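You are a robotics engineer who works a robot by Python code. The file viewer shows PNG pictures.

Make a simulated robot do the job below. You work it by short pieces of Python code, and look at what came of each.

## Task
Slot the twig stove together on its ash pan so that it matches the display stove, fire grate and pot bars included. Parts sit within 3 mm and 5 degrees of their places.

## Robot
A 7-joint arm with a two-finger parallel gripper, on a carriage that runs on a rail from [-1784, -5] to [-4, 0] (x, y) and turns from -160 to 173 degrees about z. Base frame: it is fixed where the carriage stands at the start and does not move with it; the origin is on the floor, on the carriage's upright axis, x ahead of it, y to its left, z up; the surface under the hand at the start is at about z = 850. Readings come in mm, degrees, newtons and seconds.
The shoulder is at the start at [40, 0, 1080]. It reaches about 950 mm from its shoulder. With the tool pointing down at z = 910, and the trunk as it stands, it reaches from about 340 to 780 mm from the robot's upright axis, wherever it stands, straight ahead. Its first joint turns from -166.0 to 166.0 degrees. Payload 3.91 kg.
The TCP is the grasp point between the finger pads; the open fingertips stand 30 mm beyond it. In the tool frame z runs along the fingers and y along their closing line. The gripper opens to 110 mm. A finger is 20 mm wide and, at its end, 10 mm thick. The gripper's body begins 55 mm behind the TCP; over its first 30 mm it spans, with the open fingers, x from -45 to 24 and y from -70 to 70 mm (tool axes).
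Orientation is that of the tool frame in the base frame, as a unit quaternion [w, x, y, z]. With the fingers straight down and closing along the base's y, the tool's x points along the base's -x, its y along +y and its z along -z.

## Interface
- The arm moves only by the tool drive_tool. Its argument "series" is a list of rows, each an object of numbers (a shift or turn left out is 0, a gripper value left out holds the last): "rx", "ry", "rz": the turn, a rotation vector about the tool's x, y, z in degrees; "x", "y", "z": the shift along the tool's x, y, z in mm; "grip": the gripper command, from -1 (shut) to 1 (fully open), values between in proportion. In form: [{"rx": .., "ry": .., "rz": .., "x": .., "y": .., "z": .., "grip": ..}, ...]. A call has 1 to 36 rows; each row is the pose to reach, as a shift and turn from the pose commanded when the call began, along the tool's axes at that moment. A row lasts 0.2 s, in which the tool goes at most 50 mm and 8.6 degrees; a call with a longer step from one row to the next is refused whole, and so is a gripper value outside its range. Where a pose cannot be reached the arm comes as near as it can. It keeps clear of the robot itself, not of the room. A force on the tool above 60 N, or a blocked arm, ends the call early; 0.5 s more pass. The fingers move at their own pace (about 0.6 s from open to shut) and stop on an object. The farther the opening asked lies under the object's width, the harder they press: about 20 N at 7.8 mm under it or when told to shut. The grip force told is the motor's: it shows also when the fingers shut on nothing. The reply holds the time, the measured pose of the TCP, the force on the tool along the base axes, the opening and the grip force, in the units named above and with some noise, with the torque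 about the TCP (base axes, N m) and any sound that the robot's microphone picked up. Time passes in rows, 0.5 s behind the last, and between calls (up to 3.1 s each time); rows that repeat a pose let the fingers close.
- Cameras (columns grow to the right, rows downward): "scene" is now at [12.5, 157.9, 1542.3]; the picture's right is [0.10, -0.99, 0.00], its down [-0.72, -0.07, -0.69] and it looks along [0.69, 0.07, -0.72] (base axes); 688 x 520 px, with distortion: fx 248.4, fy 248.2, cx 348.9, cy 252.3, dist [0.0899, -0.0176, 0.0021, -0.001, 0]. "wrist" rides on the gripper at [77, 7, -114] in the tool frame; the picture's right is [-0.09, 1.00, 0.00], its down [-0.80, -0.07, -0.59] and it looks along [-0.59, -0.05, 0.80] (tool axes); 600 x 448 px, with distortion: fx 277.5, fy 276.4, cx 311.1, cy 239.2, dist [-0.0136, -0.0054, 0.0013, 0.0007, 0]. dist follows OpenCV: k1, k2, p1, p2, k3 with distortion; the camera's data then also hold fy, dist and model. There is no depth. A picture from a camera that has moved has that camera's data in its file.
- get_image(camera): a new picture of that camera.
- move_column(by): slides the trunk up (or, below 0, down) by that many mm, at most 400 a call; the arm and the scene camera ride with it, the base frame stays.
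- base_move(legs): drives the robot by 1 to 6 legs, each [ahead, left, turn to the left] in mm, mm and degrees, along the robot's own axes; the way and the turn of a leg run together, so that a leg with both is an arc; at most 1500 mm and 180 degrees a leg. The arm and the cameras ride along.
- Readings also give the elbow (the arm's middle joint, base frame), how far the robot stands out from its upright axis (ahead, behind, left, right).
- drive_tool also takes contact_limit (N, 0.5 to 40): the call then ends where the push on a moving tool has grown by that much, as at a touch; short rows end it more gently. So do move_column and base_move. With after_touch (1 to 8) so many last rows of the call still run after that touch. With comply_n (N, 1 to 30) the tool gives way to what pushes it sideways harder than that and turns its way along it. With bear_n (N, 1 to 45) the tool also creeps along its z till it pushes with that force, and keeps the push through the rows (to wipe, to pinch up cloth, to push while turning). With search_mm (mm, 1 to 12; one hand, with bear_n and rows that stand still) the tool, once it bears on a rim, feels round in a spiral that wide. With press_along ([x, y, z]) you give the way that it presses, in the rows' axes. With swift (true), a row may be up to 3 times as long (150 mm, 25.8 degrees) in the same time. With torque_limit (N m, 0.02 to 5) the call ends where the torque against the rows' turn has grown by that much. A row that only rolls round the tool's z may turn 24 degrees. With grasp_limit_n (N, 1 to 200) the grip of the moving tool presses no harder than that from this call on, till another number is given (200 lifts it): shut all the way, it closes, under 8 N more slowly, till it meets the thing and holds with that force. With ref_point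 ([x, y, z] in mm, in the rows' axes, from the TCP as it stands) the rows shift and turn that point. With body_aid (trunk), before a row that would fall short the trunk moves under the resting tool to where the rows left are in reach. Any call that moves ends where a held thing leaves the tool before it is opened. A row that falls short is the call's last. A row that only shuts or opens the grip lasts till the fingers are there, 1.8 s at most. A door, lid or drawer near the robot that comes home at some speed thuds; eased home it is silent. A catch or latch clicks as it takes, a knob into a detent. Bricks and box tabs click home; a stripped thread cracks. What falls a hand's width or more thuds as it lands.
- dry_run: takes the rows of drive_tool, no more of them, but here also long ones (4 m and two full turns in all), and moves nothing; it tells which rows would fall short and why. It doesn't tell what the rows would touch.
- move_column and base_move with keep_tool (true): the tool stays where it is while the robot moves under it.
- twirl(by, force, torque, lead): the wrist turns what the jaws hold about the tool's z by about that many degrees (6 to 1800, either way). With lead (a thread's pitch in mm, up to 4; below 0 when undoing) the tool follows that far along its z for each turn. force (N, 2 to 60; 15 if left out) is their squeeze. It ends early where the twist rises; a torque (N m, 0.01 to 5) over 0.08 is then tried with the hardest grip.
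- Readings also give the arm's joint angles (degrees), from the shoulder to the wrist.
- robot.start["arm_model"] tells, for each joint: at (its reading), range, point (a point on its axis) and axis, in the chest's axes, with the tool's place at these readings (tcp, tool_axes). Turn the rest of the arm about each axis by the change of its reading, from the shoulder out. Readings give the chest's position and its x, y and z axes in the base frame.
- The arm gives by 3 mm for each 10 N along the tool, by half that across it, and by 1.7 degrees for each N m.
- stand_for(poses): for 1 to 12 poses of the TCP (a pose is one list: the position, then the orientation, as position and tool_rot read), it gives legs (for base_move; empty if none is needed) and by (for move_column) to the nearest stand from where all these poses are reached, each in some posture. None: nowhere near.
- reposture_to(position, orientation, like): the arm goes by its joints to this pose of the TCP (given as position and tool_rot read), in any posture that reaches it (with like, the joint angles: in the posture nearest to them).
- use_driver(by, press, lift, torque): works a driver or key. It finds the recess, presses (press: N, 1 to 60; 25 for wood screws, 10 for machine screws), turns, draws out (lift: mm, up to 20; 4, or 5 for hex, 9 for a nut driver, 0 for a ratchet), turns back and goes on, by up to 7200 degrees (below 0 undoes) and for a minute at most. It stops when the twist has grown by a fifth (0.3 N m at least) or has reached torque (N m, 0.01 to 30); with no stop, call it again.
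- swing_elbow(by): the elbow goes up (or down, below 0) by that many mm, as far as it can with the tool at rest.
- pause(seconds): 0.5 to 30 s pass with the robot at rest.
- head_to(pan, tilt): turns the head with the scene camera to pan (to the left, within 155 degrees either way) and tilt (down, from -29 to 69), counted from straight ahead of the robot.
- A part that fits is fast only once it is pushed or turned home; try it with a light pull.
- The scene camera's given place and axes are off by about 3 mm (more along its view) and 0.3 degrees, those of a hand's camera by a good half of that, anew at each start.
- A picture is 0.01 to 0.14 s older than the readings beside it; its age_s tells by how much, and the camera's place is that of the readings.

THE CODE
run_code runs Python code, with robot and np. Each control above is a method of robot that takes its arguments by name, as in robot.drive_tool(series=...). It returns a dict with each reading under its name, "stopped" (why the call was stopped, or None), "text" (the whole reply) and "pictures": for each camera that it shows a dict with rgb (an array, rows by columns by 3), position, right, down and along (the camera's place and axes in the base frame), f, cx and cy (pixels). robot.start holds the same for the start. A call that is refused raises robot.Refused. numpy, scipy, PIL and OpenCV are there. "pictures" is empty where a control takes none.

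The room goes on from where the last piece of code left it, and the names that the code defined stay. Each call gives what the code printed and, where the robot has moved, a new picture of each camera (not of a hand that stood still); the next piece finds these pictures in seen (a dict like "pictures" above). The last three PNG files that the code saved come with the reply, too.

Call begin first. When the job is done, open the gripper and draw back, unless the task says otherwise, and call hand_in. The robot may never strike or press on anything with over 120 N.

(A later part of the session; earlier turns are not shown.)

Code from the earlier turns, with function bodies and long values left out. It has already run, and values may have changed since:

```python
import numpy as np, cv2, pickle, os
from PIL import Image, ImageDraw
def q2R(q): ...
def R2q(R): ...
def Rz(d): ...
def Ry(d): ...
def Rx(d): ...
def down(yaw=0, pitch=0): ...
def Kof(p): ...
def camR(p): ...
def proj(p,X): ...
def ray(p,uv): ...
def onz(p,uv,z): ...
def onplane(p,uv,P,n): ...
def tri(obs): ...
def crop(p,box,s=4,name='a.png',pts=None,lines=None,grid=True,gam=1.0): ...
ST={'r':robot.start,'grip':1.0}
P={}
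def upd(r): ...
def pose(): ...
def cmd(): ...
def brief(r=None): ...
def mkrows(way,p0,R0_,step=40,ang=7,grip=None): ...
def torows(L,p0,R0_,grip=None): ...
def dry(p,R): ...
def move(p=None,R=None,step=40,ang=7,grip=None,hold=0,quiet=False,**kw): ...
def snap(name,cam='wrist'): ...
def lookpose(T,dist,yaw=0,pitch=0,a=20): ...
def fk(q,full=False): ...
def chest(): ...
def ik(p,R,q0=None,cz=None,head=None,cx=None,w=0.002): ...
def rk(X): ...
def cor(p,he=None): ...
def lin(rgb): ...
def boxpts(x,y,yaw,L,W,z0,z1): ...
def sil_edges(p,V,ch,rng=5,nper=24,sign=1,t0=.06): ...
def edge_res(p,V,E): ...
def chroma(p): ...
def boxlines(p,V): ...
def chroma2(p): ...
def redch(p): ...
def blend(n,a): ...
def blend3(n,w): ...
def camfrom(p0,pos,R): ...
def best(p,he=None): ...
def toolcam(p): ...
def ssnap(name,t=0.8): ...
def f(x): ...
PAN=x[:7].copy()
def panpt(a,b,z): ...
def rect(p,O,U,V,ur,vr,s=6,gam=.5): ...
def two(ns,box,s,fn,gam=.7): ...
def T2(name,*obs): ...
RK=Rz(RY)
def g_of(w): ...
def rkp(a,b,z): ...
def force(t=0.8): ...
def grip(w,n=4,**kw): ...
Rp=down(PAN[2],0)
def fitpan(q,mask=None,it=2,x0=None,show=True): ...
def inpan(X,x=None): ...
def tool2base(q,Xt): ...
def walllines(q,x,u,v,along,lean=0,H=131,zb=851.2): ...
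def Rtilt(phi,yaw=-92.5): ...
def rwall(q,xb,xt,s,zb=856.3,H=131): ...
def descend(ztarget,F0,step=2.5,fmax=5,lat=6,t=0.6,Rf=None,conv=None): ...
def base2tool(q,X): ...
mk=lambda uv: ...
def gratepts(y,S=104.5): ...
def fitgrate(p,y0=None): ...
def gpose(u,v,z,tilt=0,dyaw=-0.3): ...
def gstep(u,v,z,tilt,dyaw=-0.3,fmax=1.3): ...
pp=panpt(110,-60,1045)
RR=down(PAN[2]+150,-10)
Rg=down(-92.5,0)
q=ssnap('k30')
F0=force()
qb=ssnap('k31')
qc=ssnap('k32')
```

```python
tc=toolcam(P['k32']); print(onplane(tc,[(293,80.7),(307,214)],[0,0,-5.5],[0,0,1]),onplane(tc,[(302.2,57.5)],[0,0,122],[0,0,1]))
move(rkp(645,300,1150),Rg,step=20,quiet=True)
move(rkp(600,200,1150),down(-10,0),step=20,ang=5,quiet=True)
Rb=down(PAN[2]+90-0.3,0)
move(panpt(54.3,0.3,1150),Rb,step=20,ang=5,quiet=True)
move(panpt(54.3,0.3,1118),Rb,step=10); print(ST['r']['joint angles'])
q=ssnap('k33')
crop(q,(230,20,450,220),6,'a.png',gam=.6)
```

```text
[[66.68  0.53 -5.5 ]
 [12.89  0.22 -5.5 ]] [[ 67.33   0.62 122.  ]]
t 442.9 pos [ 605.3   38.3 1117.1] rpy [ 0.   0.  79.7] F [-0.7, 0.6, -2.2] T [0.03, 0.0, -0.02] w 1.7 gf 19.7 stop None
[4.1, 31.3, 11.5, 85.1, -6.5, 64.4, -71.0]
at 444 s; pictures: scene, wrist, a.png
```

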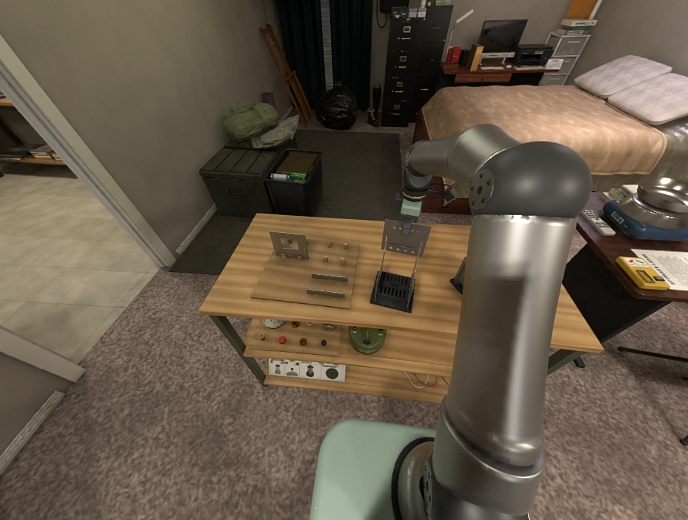

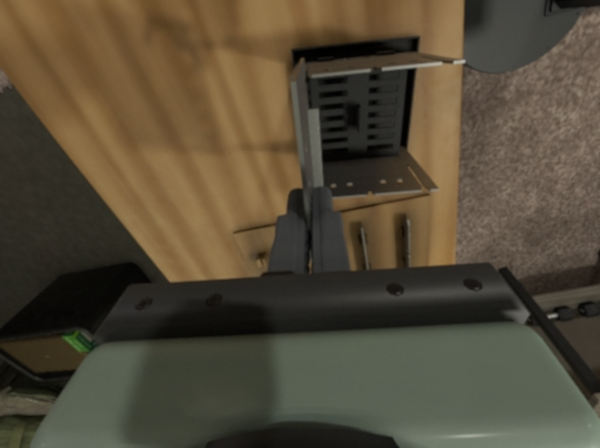

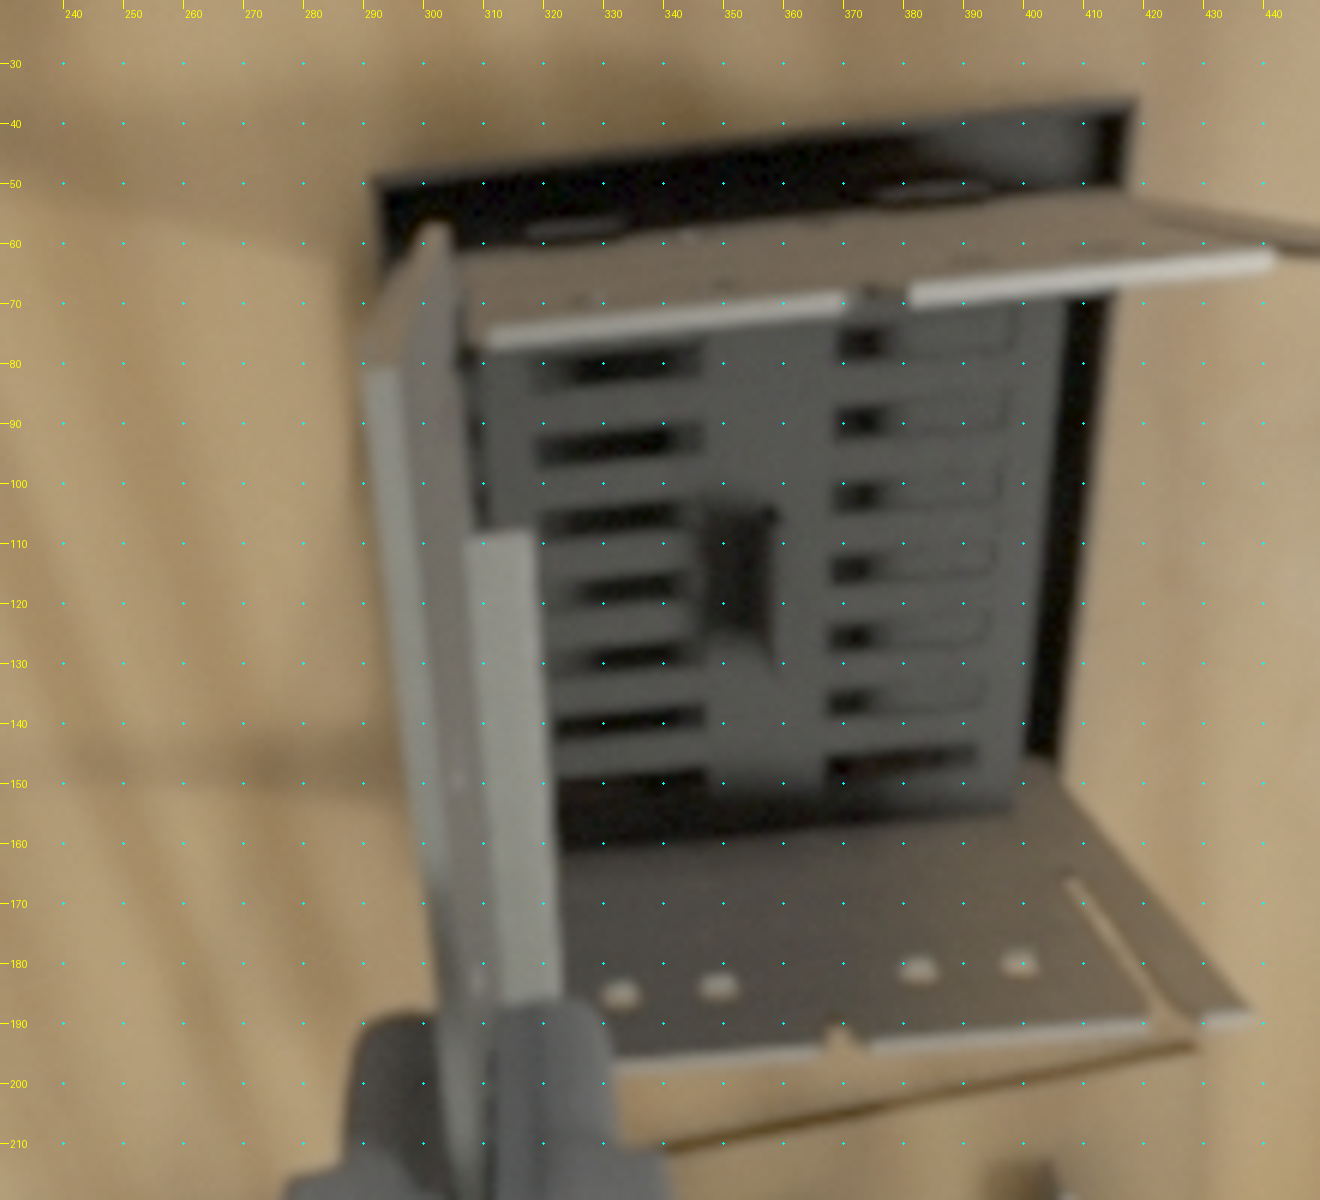

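```python
for z_ in (981,982,983):
    print(z_,'right',inpan(onz(q,[(310.3,75.7),(370.3,70),(381,68.7),(442,62.7)],z_)).T[:2].ravel(),'left',inpan(onz(q,[(366.3,194.6),(374.7,194),(421,190.3),(429.7,189.7),(438,189)],z_)).T[:2].ravel())
print('pan',inpan(onz(q,[(291,48.5),(419.3,35.3)],862.15)))
print('grate edges',inpan(onz(q,[(309.3,90),(310.5,104),(406,75),(400.3,140),(398,154.5)],885.5)).T[:2])
WB=np.array([[-.5+54.5,.5,125.7],[-.5-54.5,.5,125.7],[-.5,.5,125.7]])
print(inpan(tool2base(q,WB)))
```

```text
981 right [ 48.61   1.69  -6.58 -53.38 -53.74 -53.33 -53.48 -53.51] left [  2.4   -6.   -51.92 -60.5  -68.66  55.64  55.75  55.89  56.01  55.98]
982 right [ 48.6    1.87  -6.37 -52.99 -53.84 -53.43 -53.58 -53.61] left [  2.58  -5.79 -51.53 -60.08 -68.2   55.11  55.22  55.35  55.48  55.45]
983 right [ 48.6    2.05  -6.16 -52.59 -53.93 -53.53 -53.68 -53.71] left [  2.75  -5.58 -51.13 -59.65 -67.74  54.57  54.68  54.82  54.94  54.92]
pan [[ 68.34 -70.67 862.15]
 [-71.6  -70.16 862.15]]
grate edges [[ 51.83  51.86 -54.19 -54.42 -53.21]
 [-30.68 -16.17 -35.77  34.75  52.97]]
[[ 53.38 -53.84 992.21]
 [ 54.07  55.16 992.23]
 [ 53.72   0.66 992.22]]
at 444 s; pictures: none, as the robot has not moved
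```

```python
move(panpt(53.7,-0.2,1112),Rb,step=3,quiet=True)
Fw=force(1.0); print(Fw)
ok=descend(1094,Fw,step=3,fmax=2,lat=2.5)
if ok: ok=descend(1052,Fw,step=10,fmax=2,lat=2.5)
if ok: ok=descend(1028,Fw,step=3,fmax=2,lat=2.5)
q=ssnap('k34')
crop(q,(230,10,530,270),4,'a.png',gam=.6)
```

```text
[ 0.04  0.3  -2.46]
1109.0 meas [  54.78   -1.69 1108.5 ] F [-0.01  0.25 -0.17] T [0.   0.   0.01] w 1.7 []
1106.0 meas [  54.18   -1.19 1106.2 ] F [-0.08 -0.23 -0.3 ] T [-0.01 -0.06  0.01] w 1.7 []
1103.0 meas [  54.83   -0.26 1101.3 ] F [ 0.14 -0.15 -0.08] T [-0.01 -0.02  0.01] w 1.7 []
1100.0 meas [  55.16   -0.41 1099.5 ] F [ 0.06 -0.25 -0.24] T [ 0.03 -0.05  0.02] w 1.7 []
1097.0 meas [  54.74   -0.89 1095.1 ] F [ 0.22 -0.41  0.16] T [0.01 0.   0.  ] w 1.7 []
1094 meas [  54.26   -0.46 1094.1 ] F [-0.02 -0.29 -0.41] T [ 0.01 -0.02 -0.01] w 1.7 []
1084.0 meas [  54.53   -0.31 1083.5 ] F [-0.09 -0.44 -0.19] T [-0.01 -0.01  0.04] w 1.7 []
1074.0 meas [  55.32   -0.18 1072.2 ] F [-0.25 -0.33 -0.15] T [-0.01  0.04 -0.01] w 1.7 []
1064.0 meas [  55.13   -0.82 1062.5 ] F [ 0.02 -0.43 -0.13] T [-0.01  0.01 -0.03] w 1.7 []
1054.0 meas [  54.67   -0.49 1053.1 ] F [ 0.37 -0.03 -0.14] T [ 0.01  0.02 -0.04] w 1.7 []
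1052 meas [  53.91   -0.83 1051.8 ] F [ 0.26 -0.44 -0.22] T [0.01 0.   0.01] w 1.7 []
1049.0 meas [  54.83   -0.87 1048.4 ] F [ 0.24 -0.18 -0.12] T [-0.02 -0.02  0.  ] w 1.7 []
1046.0 meas [  55.26   -0.39 1045.5 ] F [ 0.33 -0.51 -0.23] T [-0.01 -0.02  0.02] w 1.7 []
1043.0 meas [  54.08    0.52 1042.7 ] F [ 0.1  -0.09 -0.29] T [-0.01 -0.    0.  ] w 1.7 []
1040.0 meas [  54.81    0.45 1040.8 ] F [-0.26 -0.7   0.17] T [-0.    0.01  0.04] w 1.7 []
1037.0 meas [  53.51    0.32 1036.5 ] F [-0.25 -0.07 -0.24] T [ 0.01 -0.03  0.04] w 1.7 []
1034.0 meas [  54.55    0.2  1033.4 ] F [ 0.2  -0.44 -0.39] T [ 0.   -0.02  0.01] w 1.7 []
1031.0 meas [  54.57   -0.51 1030.3 ] F [ 0.17  0.14 -0.08] T [ 0.03  0.04 -0.01] w 1.7 []
1028.0 meas [  55.58   -1.04 1026.5 ] F [ 0.03 -0.42 -0.47] T [-0.03  0.   -0.04] w 1.7 []
at 468 s; pictures: scene, wrist, a.png
```

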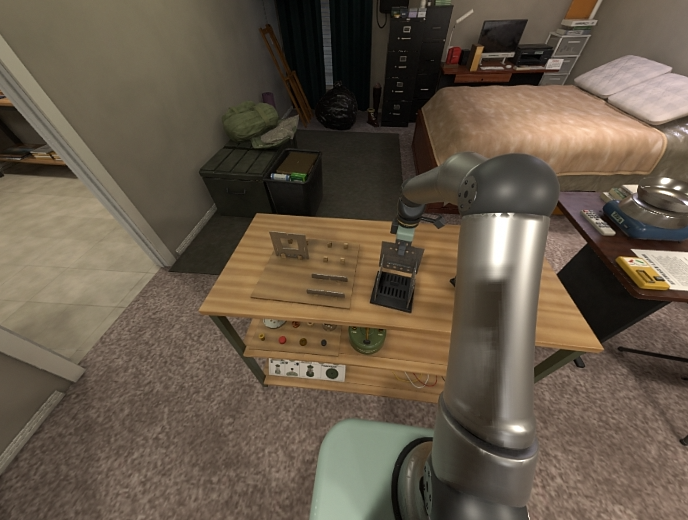

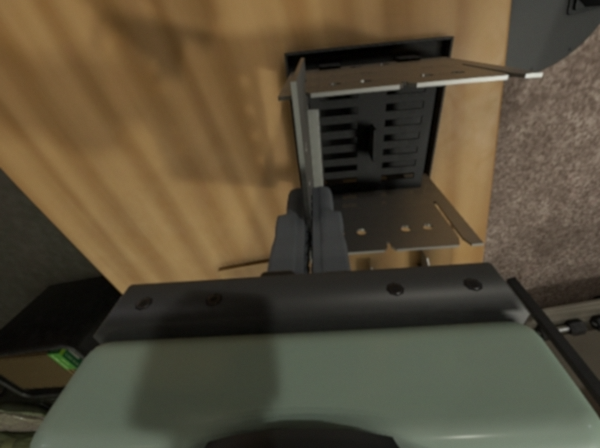

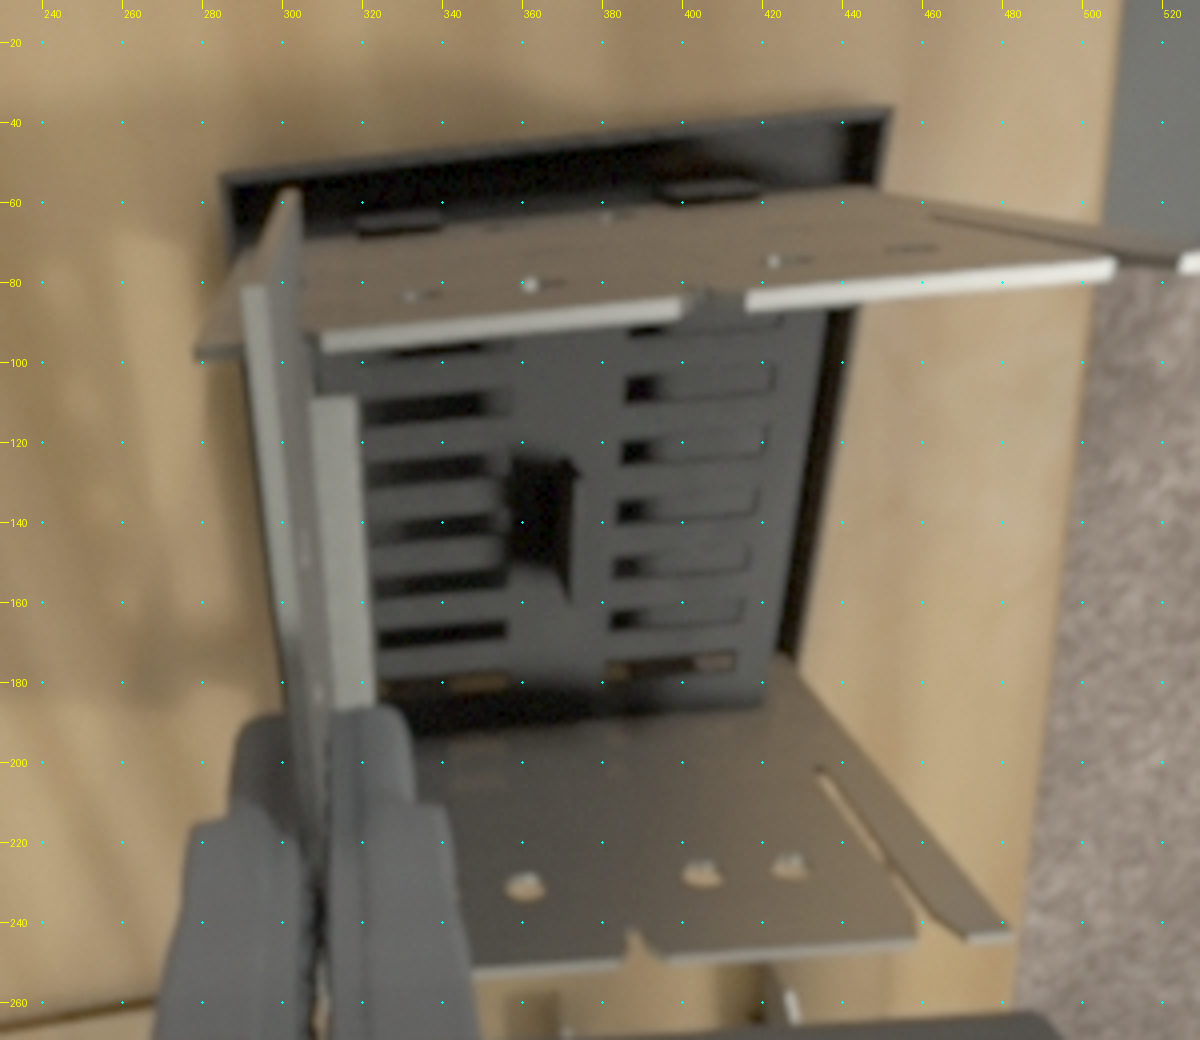

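```python
print('pan',inpan(onz(q,[(284,52.7),(453,35.7)],862.15)), inpan(tool2base(q,WB)))
ok=descend(1016,Fw,step=4,fmax=2,lat=2.5)
if ok: ok=descend(1004,Fw,step=1.5,fmax=1.5,lat=2.5)
if ok: ok=descend(990,Fw,step=3.5,fmax=2,lat=2.5)
if ok: ok=descend(978,Fw,step=1.5,fmax=2,lat=2.5)
```

```text
pan [[ 69.21 -70.44 862.15]
 [-70.67 -69.92 862.15]] [[ 53.3  -54.24 902.09]
 [ 53.99  54.75 902.2 ]
 [ 53.64   0.25 902.14]]
1024.0 meas [  53.89   -0.12 1023.1 ] F [-0.06 -0.04 -0.27] T [ 0.02 -0.02 -0.01] w 1.7 []
1020.0 meas [  53.64    0.75 1019.3 ] F [-0.07 -0.25  0.  ] T [ 0.02 -0.01  0.01] w 1.7 []
1016.0 meas [  55.02   -1.34 1014.8 ] F [-0.34 -0.11  0.17] T [ 0.04 -0.   -0.03] w 1.7 []
1014.5 meas [  54.49    0.49 1013.6 ] F [ 0.24  0.11 -0.15] T [ 0.05 -0.01 -0.05] w 1.7 []
1013.0 meas [  53.19   -0.75 1011.9 ] F [ 0.51  0.01 -0.13] T [ 0.02 -0.01 -0.01] w 1.7 []
1011.5 meas [  53.62    0.24 1009.7 ] F [ 0.49 -0.23 -0.26] T [ 0.02  0.   -0.01] w 1.7 []
1010.0 meas [  54.22    0.34 1009.3 ] F [ 0.38  0.07 -0.11] T [ 0.02  0.03 -0.02] w 1.7 []
1008.5 meas [  52.73   -0.43 1007.9 ] F [-0.22 -0.41 -0.23] T [ 0.   -0.01  0.  ] w 1.7 []
1007.0 meas [  54.59    0.51 1005.7 ] F [ 0.   -0.14  0.37] T [ 0.02  0.   -0.01] w 1.7 []
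1005.5 meas [  55.21   -0.09 1005.2 ] F [-0.3  -0.14  0.12] T [0.04 0.01 0.03] w 1.7 []
1004.0 meas [  54.3    -0.15 1003.4 ] F [-0.11 -0.21 -0.15] T [-0.   -0.04  0.  ] w 1.7 []
1000.5 meas [ 54.07   0.01 998.3 ] F [-0.23 -0.18 -0.21] T [-0.02 -0.   -0.04] w 1.7 []
997.0 meas [ 53.93  -0.32 996.1 ] F [ 0.16 -0.28  0.06] T [ 0.02  0.01 -0.02] w 1.7 []
993.5 meas [ 55.18  -0.51 992.4 ] F [ 0.08 -0.09 -0.18] T [ 0.02  0.04 -0.03] w 1.7 []
990.0 meas [ 53.95   0.09 989.1 ] F [-0.13  0.06 -0.14] T [ 0.07 -0.02 -0.03] w 1.7 []
988.5 meas [ 54.     0.41 987.1 ] F [-0.2   0.   -0.48] T [0.06 0.   0.02] w 1.7 []
987.0 meas [ 53.84   0.17 985.8 ] F [-0.03 -0.51 -0.05] T [-0.01 -0.   -0.03] w 1.7 []
985.5 meas [ 53.31   0.89 985.1 ] F [-0.24 -0.12  0.08] T [ 0.    0.   -0.01] w 1.7 []
984.0 meas [ 54.49  -0.63 983.4 ] F [ 0.76 -0.07  0.03] T [ 0.03 -0.08  0.01] w 1.7 []
982.5 meas [ 53.64   0.75 982.1 ] F [ 0.41 -0.05 -0.14] T [ 0.   -0.01  0.02] w 1.7 []
981.0 meas [ 53.52  -0.9  979.5 ] F [-0.08 -0.64 -0.2 ] T [-0.02 -0.01  0.02] w 1.7 []
979.5 meas [ 54.1    0.42 978.2 ] F [-0.14 -0.6  -0.32] T [-0.    0.01  0.03] w 1.7 []
978.0 meas [ 54.72  -0.79 977.1 ] F [ 0.05 -0.29 -0.25] T [-0.03 -0.01 -0.04] w 1.7 []
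at 494 s; pictures: scene, wrist
```

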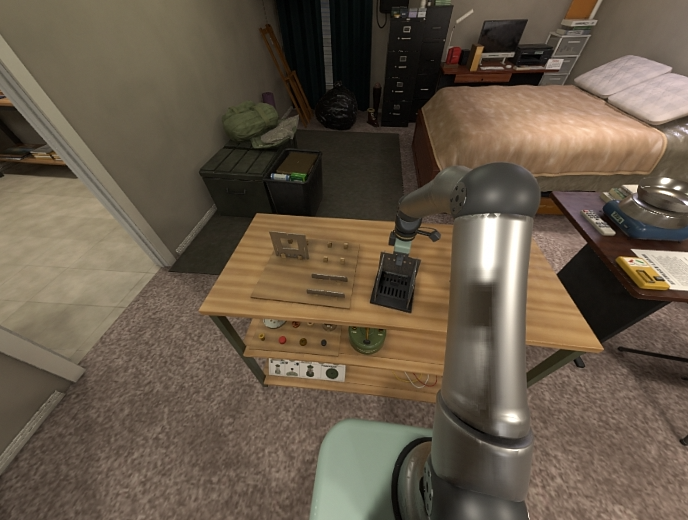

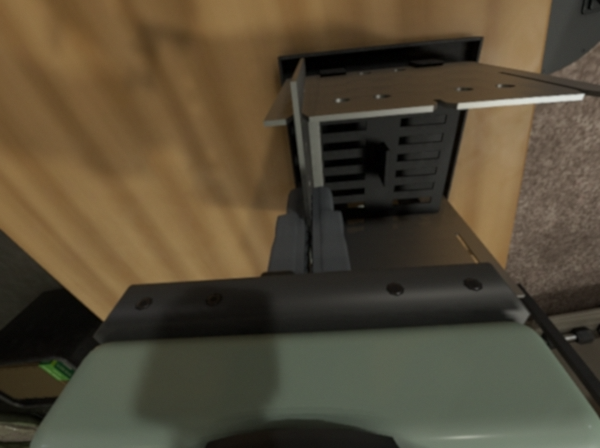

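```python
descend(973,Fw,step=.8,fmax=2.0,lat=3)
p0,_=cmd(); zseat=p0[2]
if zseat<977.5:
    grip(8,quiet=True); grip(30,quiet=True)
    move(p0+[0,0,75],Rb,step=15,quiet=True)
    move(panpt(0,0,1085),Rp,quiet=True); q=ssnap('k35')
    crop(q,(190,20,440,260),5,'a.png',gam=.55)
    R25=Rtilt(25)
    move(rkp(600,330,1085),down(-60,10),quiet=True)
    print(dry(rkp(652,447,1036),R25),dry(rkp(652,472,984),R25),dry(rkp(652,472,1016),R25))
    move(rkp(652.2,447,1036),R25,step=25,grip=g_of(34)); q=ssnap('k36'); print(ST['r']['joint angles'])
    crop(q,(200,20,420,290),4,'b.png',lines=rwall(q,652.2,652.2,477)[1:2],gam=.7)
```

```text
977.2 meas [ 54.46   0.08 976.2 ] F [ 0.25 -0.43 -0.21] T [-0.02 -0.   -0.02] w 1.7 []
976.4 meas [ 54.46   0.08 976.2 ] F [ 0.   -0.59  0.06] T [0.02 0.   0.02] w 1.7 []
975.6 meas [ 55.24   0.32 973.9 ] F [ 0.24 -0.24  0.16] T [-0.02  0.01 -0.03] w 1.7 []
974.8 meas [ 54.97   0.07 974.5 ] F [ 0.06 -0.12  1.01] T [ 0.01 -0.05  0.03] w 1.7 []
974.0 meas [ 53.86   0.08 974.8 ] F [ 1.17 -0.49  2.54] T [-0.16 -0.03 -0.02] w 1.7 []
every row is in reach every row is in reach every row is in reach
t 511.9 pos [ 672.   416.6 1035. ] rpy [ -0.04  25.18 -92.42] F [0.4, 0.8, 0.9] T [0.0, -0.01, 0.02] w 33.6 gf 0.0 stop None
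[-31.5, 62.3, -10.1, 44.1, 34.1, 64.7, 107.7]
at 513 s; pictures: scene, wrist, a.png, b.png
```

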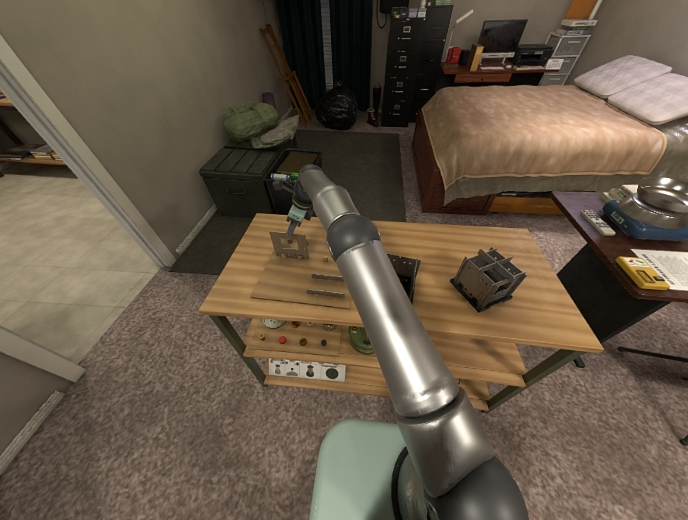

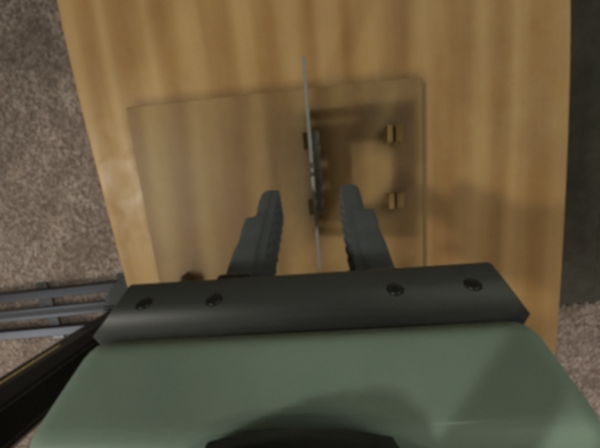

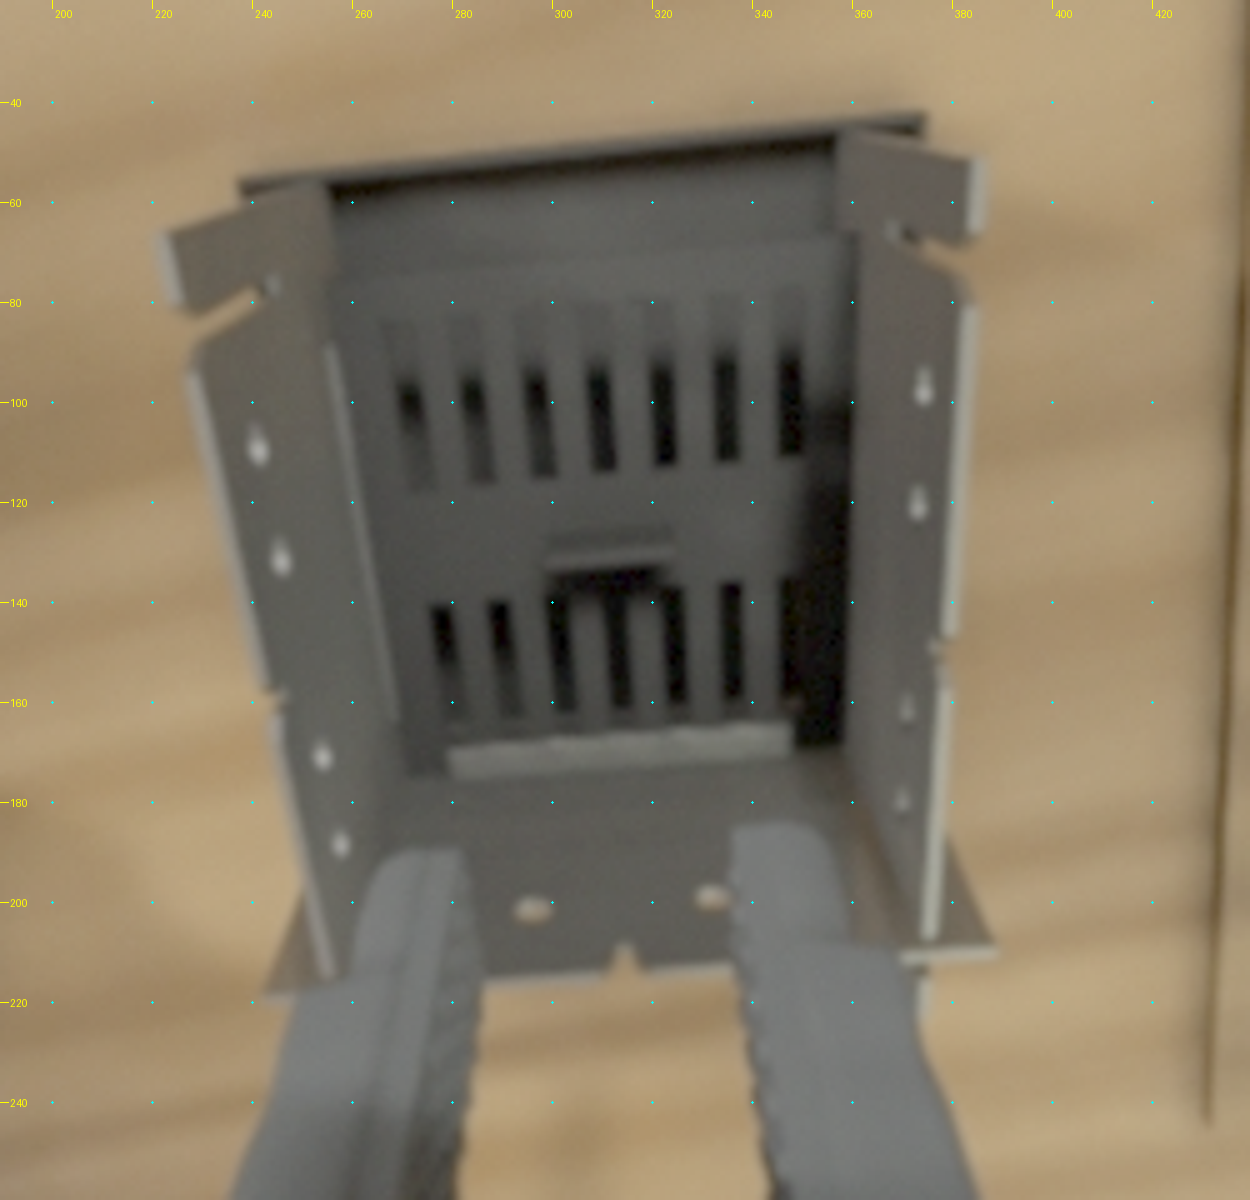

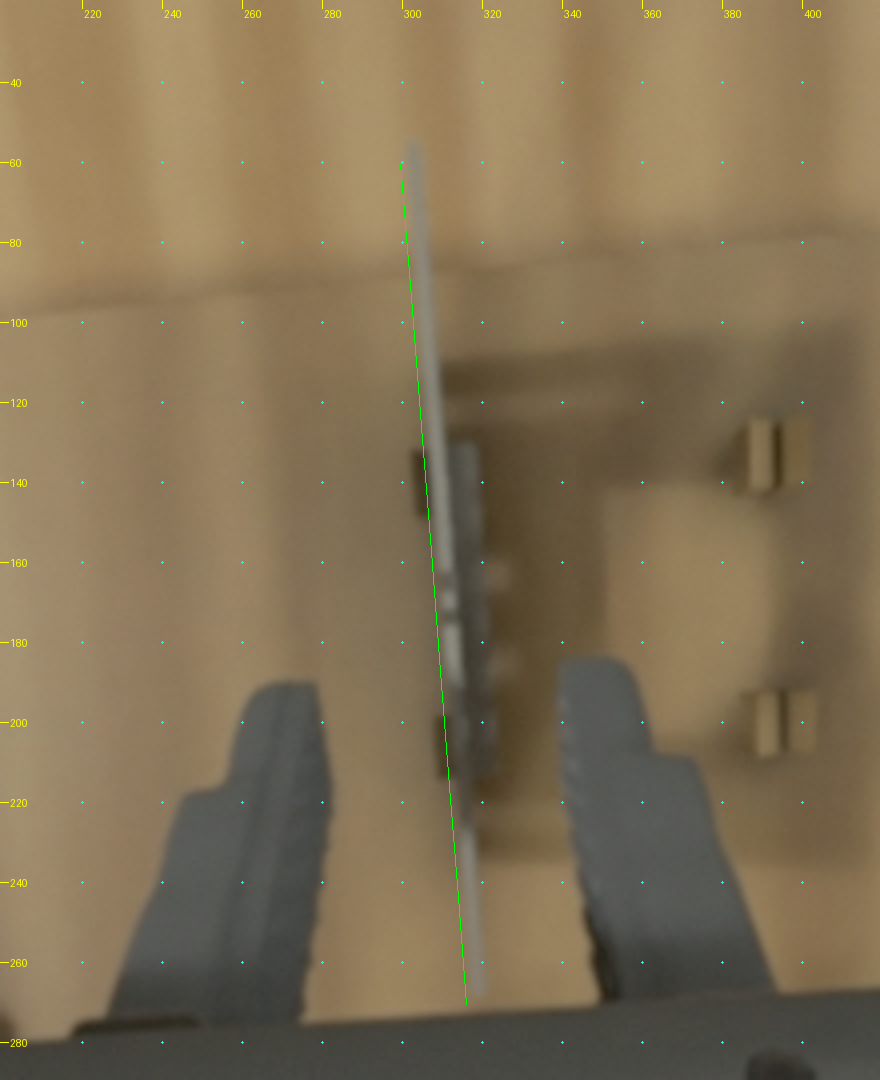

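```python
for z_ in (987.3,988.3): print(z_,rk(onz(q,[(302.8,55),(311,162.5),(312.2,175.3),(319,269)],z_)).T[:2])
move(rkp(652.8,459,1012),R25,step=12,quiet=True)
move(rkp(652.8,472.5,985),R25,step=10,quiet=True); qa=ssnap('k37'); F0=force()
grip(12,quiet=True); move(rkp(652.0,472.5,985),R25,quiet=True); grip(0); print((force()-F0)@RK)
qb=ssnap('k38')
for dz in (3,12,32):
    move(rkp(652.0,472.5,985+dz),R25,step=4,quiet=True); print(dz,(force()-F0)@RK,np.array(ST['r']['torque'])@RK,ST['r']['gripper_width'],rk(pose()[0]))
qc=ssnap('k39')
Image.fromarray(np.hstack([np.array(crop(q_,(275,40,345,280),5,None,gam=.7)) for q_ in (qa,qb,qc)])).save('a.png')
```

```text
987.3 [[654.32 654.35 654.49 654.28]
 [546.82 483.16 475.02 411.11]]
988.3 [[654.35 654.38 654.52 654.31]
 [546.4  483.08 474.99 411.43]]
t 519.7 pos [673.  442.6 983.8] rpy [ -0.15  25.08 -92.52] F [-1.8, -0.6, 0.0] T [0.03, 0.14, -0.01] w 1.7 gf 19.9 stop None
   > mean force: [-0.69, 0.05, 0.09]
[-0.84  0.18  0.16]
3 [-0.39 -0.06 -1.75] [-0.03  0.07  0.  ] 1.7 [653.15 471.64 986.6 ]
12 [-0.35 -0.25 -1.28] [-0.01 -0.01 -0.03] 1.7 [651.74 471.78 994.2 ]
32 [-0.27 -0.09 -1.8 ] [-0.05  0.01  0.  ] 1.7 [ 653.06  471.43 1015.2 ]
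at 528 s; pictures: scene, wrist, a.png
```

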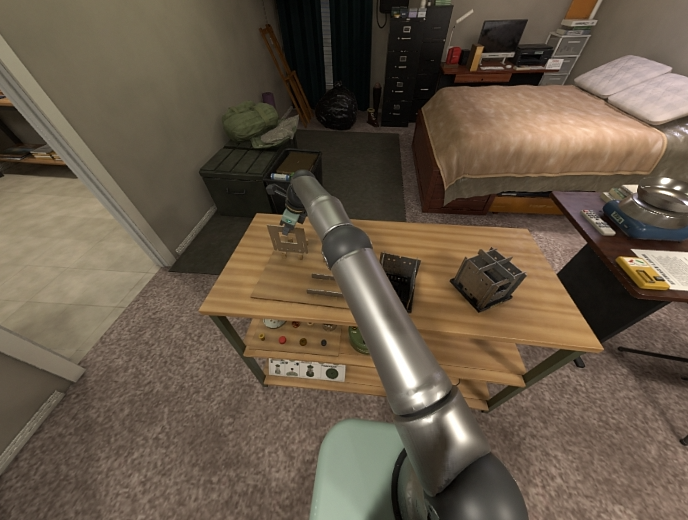

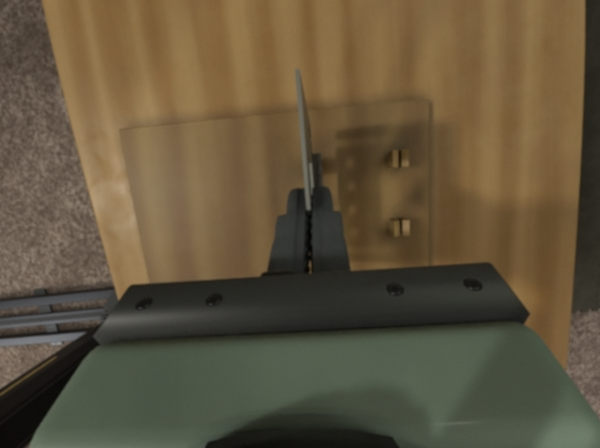

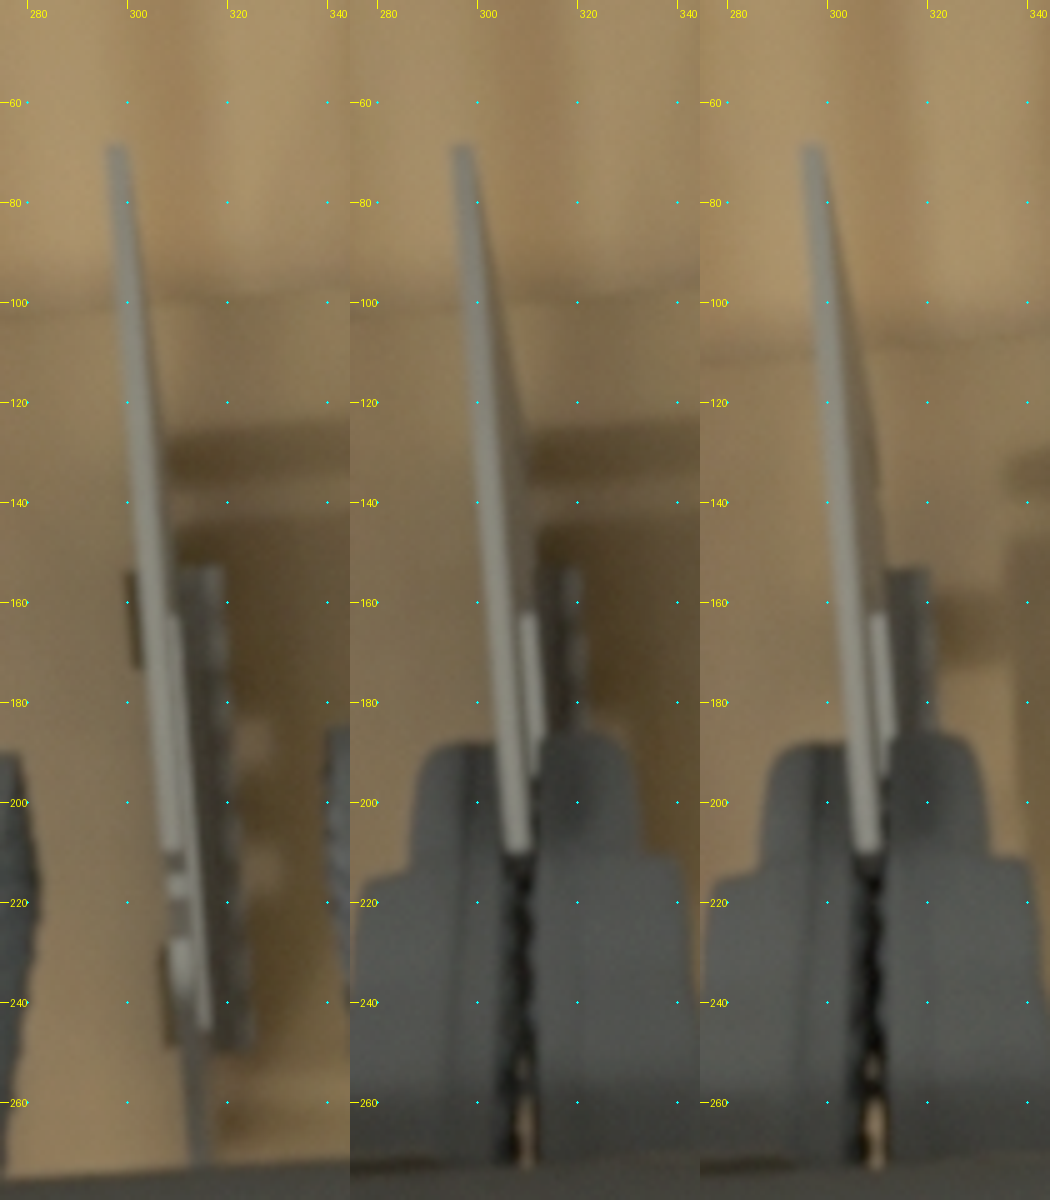

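```python
for z_ in (987.3,988.3): print(z_,rk(onz(qa,[(297.7,68.3),(309.3,209.7),(310.5,227.3)],z_)).T[:2],rk(onz(qb,[(296.8,68.3),(308,210)],z_)).T[:2])
move(rkp(645,455,1050),R25,step=10,quiet=True)
move(rkp(590,380,1140),R25,step=20,quiet=True)
Rd=down(PAN[2]-90-0.3,25)
print(dry(panpt(-55,-6,1140),Rd))
move(panpt(-55,-6.3,1140),Rd,step=20,quiet=True)
move(panpt(-55,-6.3,1121),Rd,step=10); print(ST['r']['joint angles'])
q=ssnap('k40')
crop(q,(250,100,470,290),6,'a.png',gam=.6)
```

```text
987.3 [[654.22 654.32 654.21]
 [545.83 482.82 474.17]] [[652.84 652.69]
 [545.88 482.76]]
988.3 [[654.27 654.37 654.26]
 [545.45 482.91 474.32]] [[652.89 652.75]
 [545.5  482.85]]
every row is in reach
t 535.3 pos [ 497.2   50.8 1120.8] rpy [  -0.12   25.08 -100.25] F [-1.2, -0.1, -2.3] T [-0.04, 0.0, 0.01] w 1.7 gf 20.3 stop None
[-11.6, 15.7, -18.7, 112.5, 36.7, 56.8, 72.1]
at 536 s; pictures: scene, wrist, a.png
```

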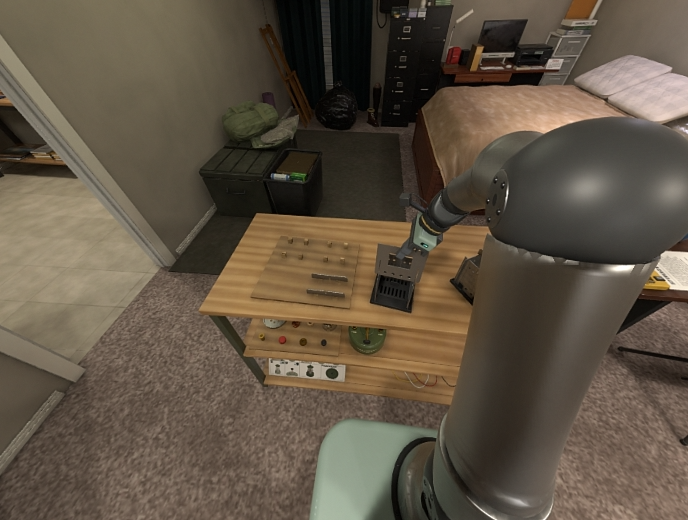

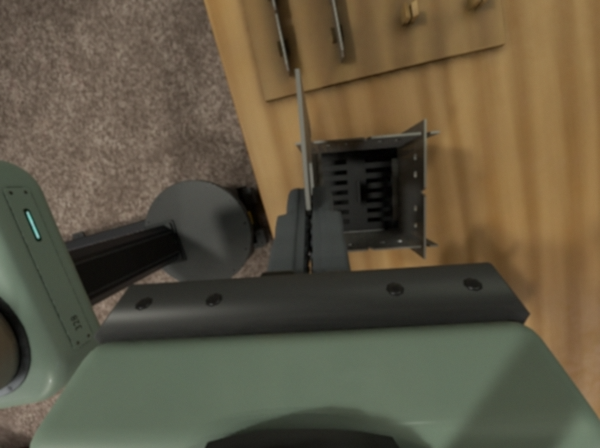

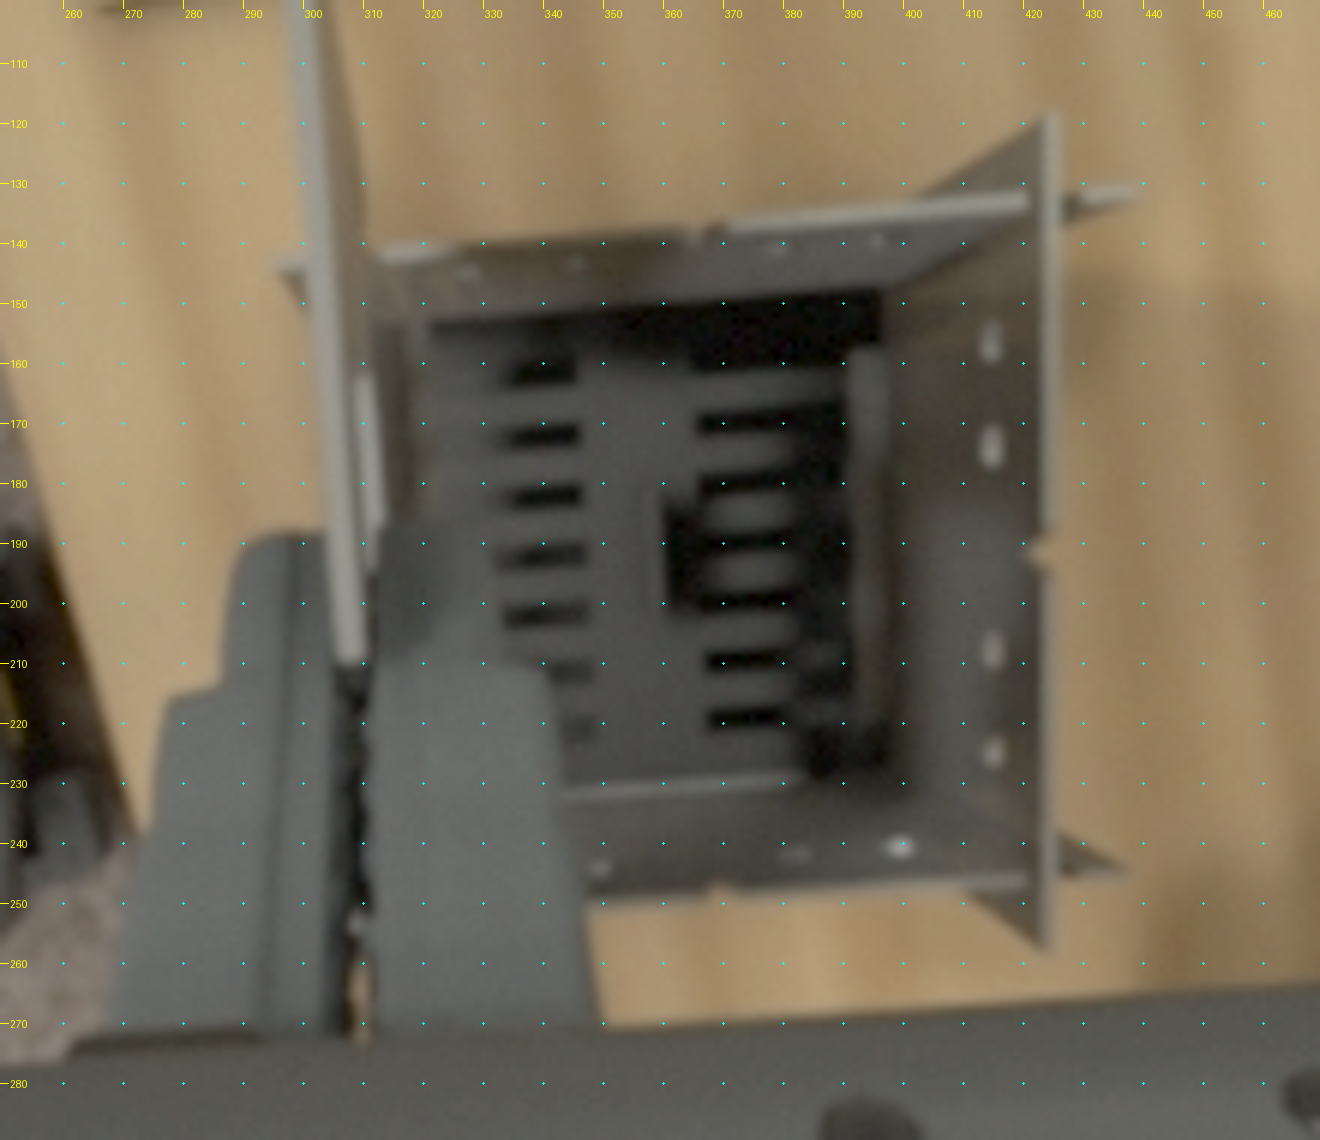

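```python
WB=base2tool(qb,[rkp(652.7,478.5+d,856.3) for d in (-54.5,0,54.5)]); print(WB); WB[:,1]=0.45
for z_ in (981,982,983):
    print(z_,'left',inpan(onz(q,[(295.5,143.7),(313,142),(370.5,137),(420.8,132.9),(429.8,132.2),(439.3,131.3)],z_)).T[:2].ravel())
    print('   right',inpan(onz(q,[(369.5,249.3),(420,246.3),(437.5,244.7)],z_)).T[:2].ravel(),'back',inpan(onz(q,[(424.8,118),(424.3,191.5),(423.8,258.7)],z_)).T[:2].ravel())
print(inpan(tool2base(q,WB)))
```

```text
[[-98.03   0.65  96.05]
 [-48.62   0.67 119.05]
 [  0.79   0.69 142.06]]
981 left [-68.39 -51.61   2.78  49.6   57.92  66.68  55.59  55.65  55.39  55.06  54.98  55.05]
   right [ -2.96  47.72  65.13 -53.74 -54.4  -54.05] back [ 53.43  52.35  51.44  68.01   0.22 -67.72]
982 left [-68.32 -51.59   2.61  49.25  57.54  66.27  55.45  55.51  55.25  54.92  54.84  54.91]
   right [ -3.11  47.38  64.73 -53.49 -54.15 -53.79] back [ 53.07  51.99  51.08  67.82   0.28 -67.42]
983 left [-68.24 -51.57   2.43  48.9   57.16  65.86  55.31  55.36  55.11  54.78  54.7   54.77]
   right [ -3.27  47.04  64.32 -53.24 -53.89 -53.54] back [ 52.71  51.63  50.73  67.64   0.34 -67.11]
[[-54.41 -54.6  992.56]
 [-54.18  -0.1  992.61]
 [-53.94  54.4  992.65]]
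at 536 s; pictures: none, as the robot has not moved
```

```python
Rd=down(PAN[2]-90-0.8,25)
move(panpt(-57.2,-5.8,1115),Rd,step=3,quiet=True)
Fw=force(1.0); print(Fw)
ok=descend(1097,Fw,step=3,fmax=2,lat=2.5)
if ok: ok=descend(1055,Fw,step=10.5,fmax=2,lat=2.5)
if ok: ok=descend(1031,Fw,step=3,fmax=2,lat=2.5)
q=ssnap('k41')
crop(q,(250,60,510,290),5,'a.png',gam=.6)
```

```text
[-0.12  0.17 -2.16]
1112.0 meas [ -55.93   -7.82 1111.3 ] F [ 0.19 -0.33 -0.26] T [-0.04 -0.02 -0.04] w 1.7 []
1109.0 meas [ -56.02   -7.33 1107.9 ] F [ 0.19 -0.42  0.24] T [-0.01 -0.02  0.  ] w 1.7 []
1106.0 meas [ -54.97   -6.33 1105.  ] F [ 0.1  -0.37  0.03] T [-0.01  0.01  0.02] w 1.7 []
1103.0 meas [ -56.42   -6.18 1101.6 ] F [-0.12 -0.13  0.14] T [-0.03  0.    0.02] w 1.7 []
1100.0 meas [ -55.15   -6.47 1098.9 ] F [ 0.2  -0.45  0.05] T [-0.02 -0.02  0.03] w 1.7 []
1097 meas [ -55.57   -7.56 1097.4 ] F [0.12 0.06 0.12] T [ 0.01  0.   -0.03] w 1.7 []
1086.5 meas [ -55.14   -6.57 1085.7 ] F [ 0.78 -0.03 -0.25] T [-0.04 -0.02  0.02] w 1.7 []
1076.0 meas [ -56.66   -5.41 1076.2 ] F [ 0.05 -0.28  0.52] T [ 0.03  0.04 -0.01] w 1.7 []
1065.5 meas [ -57.82   -6.33 1065.1 ] F [-0.22  0.1   0.03] T [-0.03 -0.01 -0.01] w 1.7 []
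1055.0 meas [ -55.99   -5.19 1054.1 ] F [0.1  0.23 0.18] T [-0.   -0.03 -0.01] w 1.7 []
1052.0 meas [ -56.11   -6.23 1051.8 ] F [ 0.51 -0.19  0.07] T [ 0.01 -0.01  0.  ] w 1.7 []
1049.0 meas [ -56.84   -7.27 1047.7 ] F [ 0.27 -0.53  0.13] T [ 0.03 -0.02 -0.01] w 1.7 []
1046.0 meas [ -56.13   -5.52 1046.  ] F [ 0.32 -0.1   0.2 ] T [-0.01 -0.    0.  ] w 1.7 []
1043.0 meas [ -56.88   -6.47 1043.1 ] F [ 0.19  0.09 -0.09] T [ 0.02 -0.01  0.  ] w 1.7 []
1040.0 meas [ -56.12   -5.01 1040.2 ] F [ 0.11 -0.07  0.16] T [-0.05 -0.02  0.04] w 1.7 []
1037.0 meas [ -57.01   -6.29 1035.9 ] F [ 0.24 -0.04  0.25] T [-0.01 -0.04  0.03] w 1.7 []
1034.0 meas [ -55.57   -6.44 1032.6 ] F [1.14 0.01 0.22] T [-0.   -0.04  0.06] w 1.7 []
1031.0 meas [ -56.02   -5.6  1029.3 ] F [ 0.52 -0.05  0.23] T [-0.01 -0.05  0.03] w 1.7 []
at 560 s; pictures: scene, wrist, a.png
```

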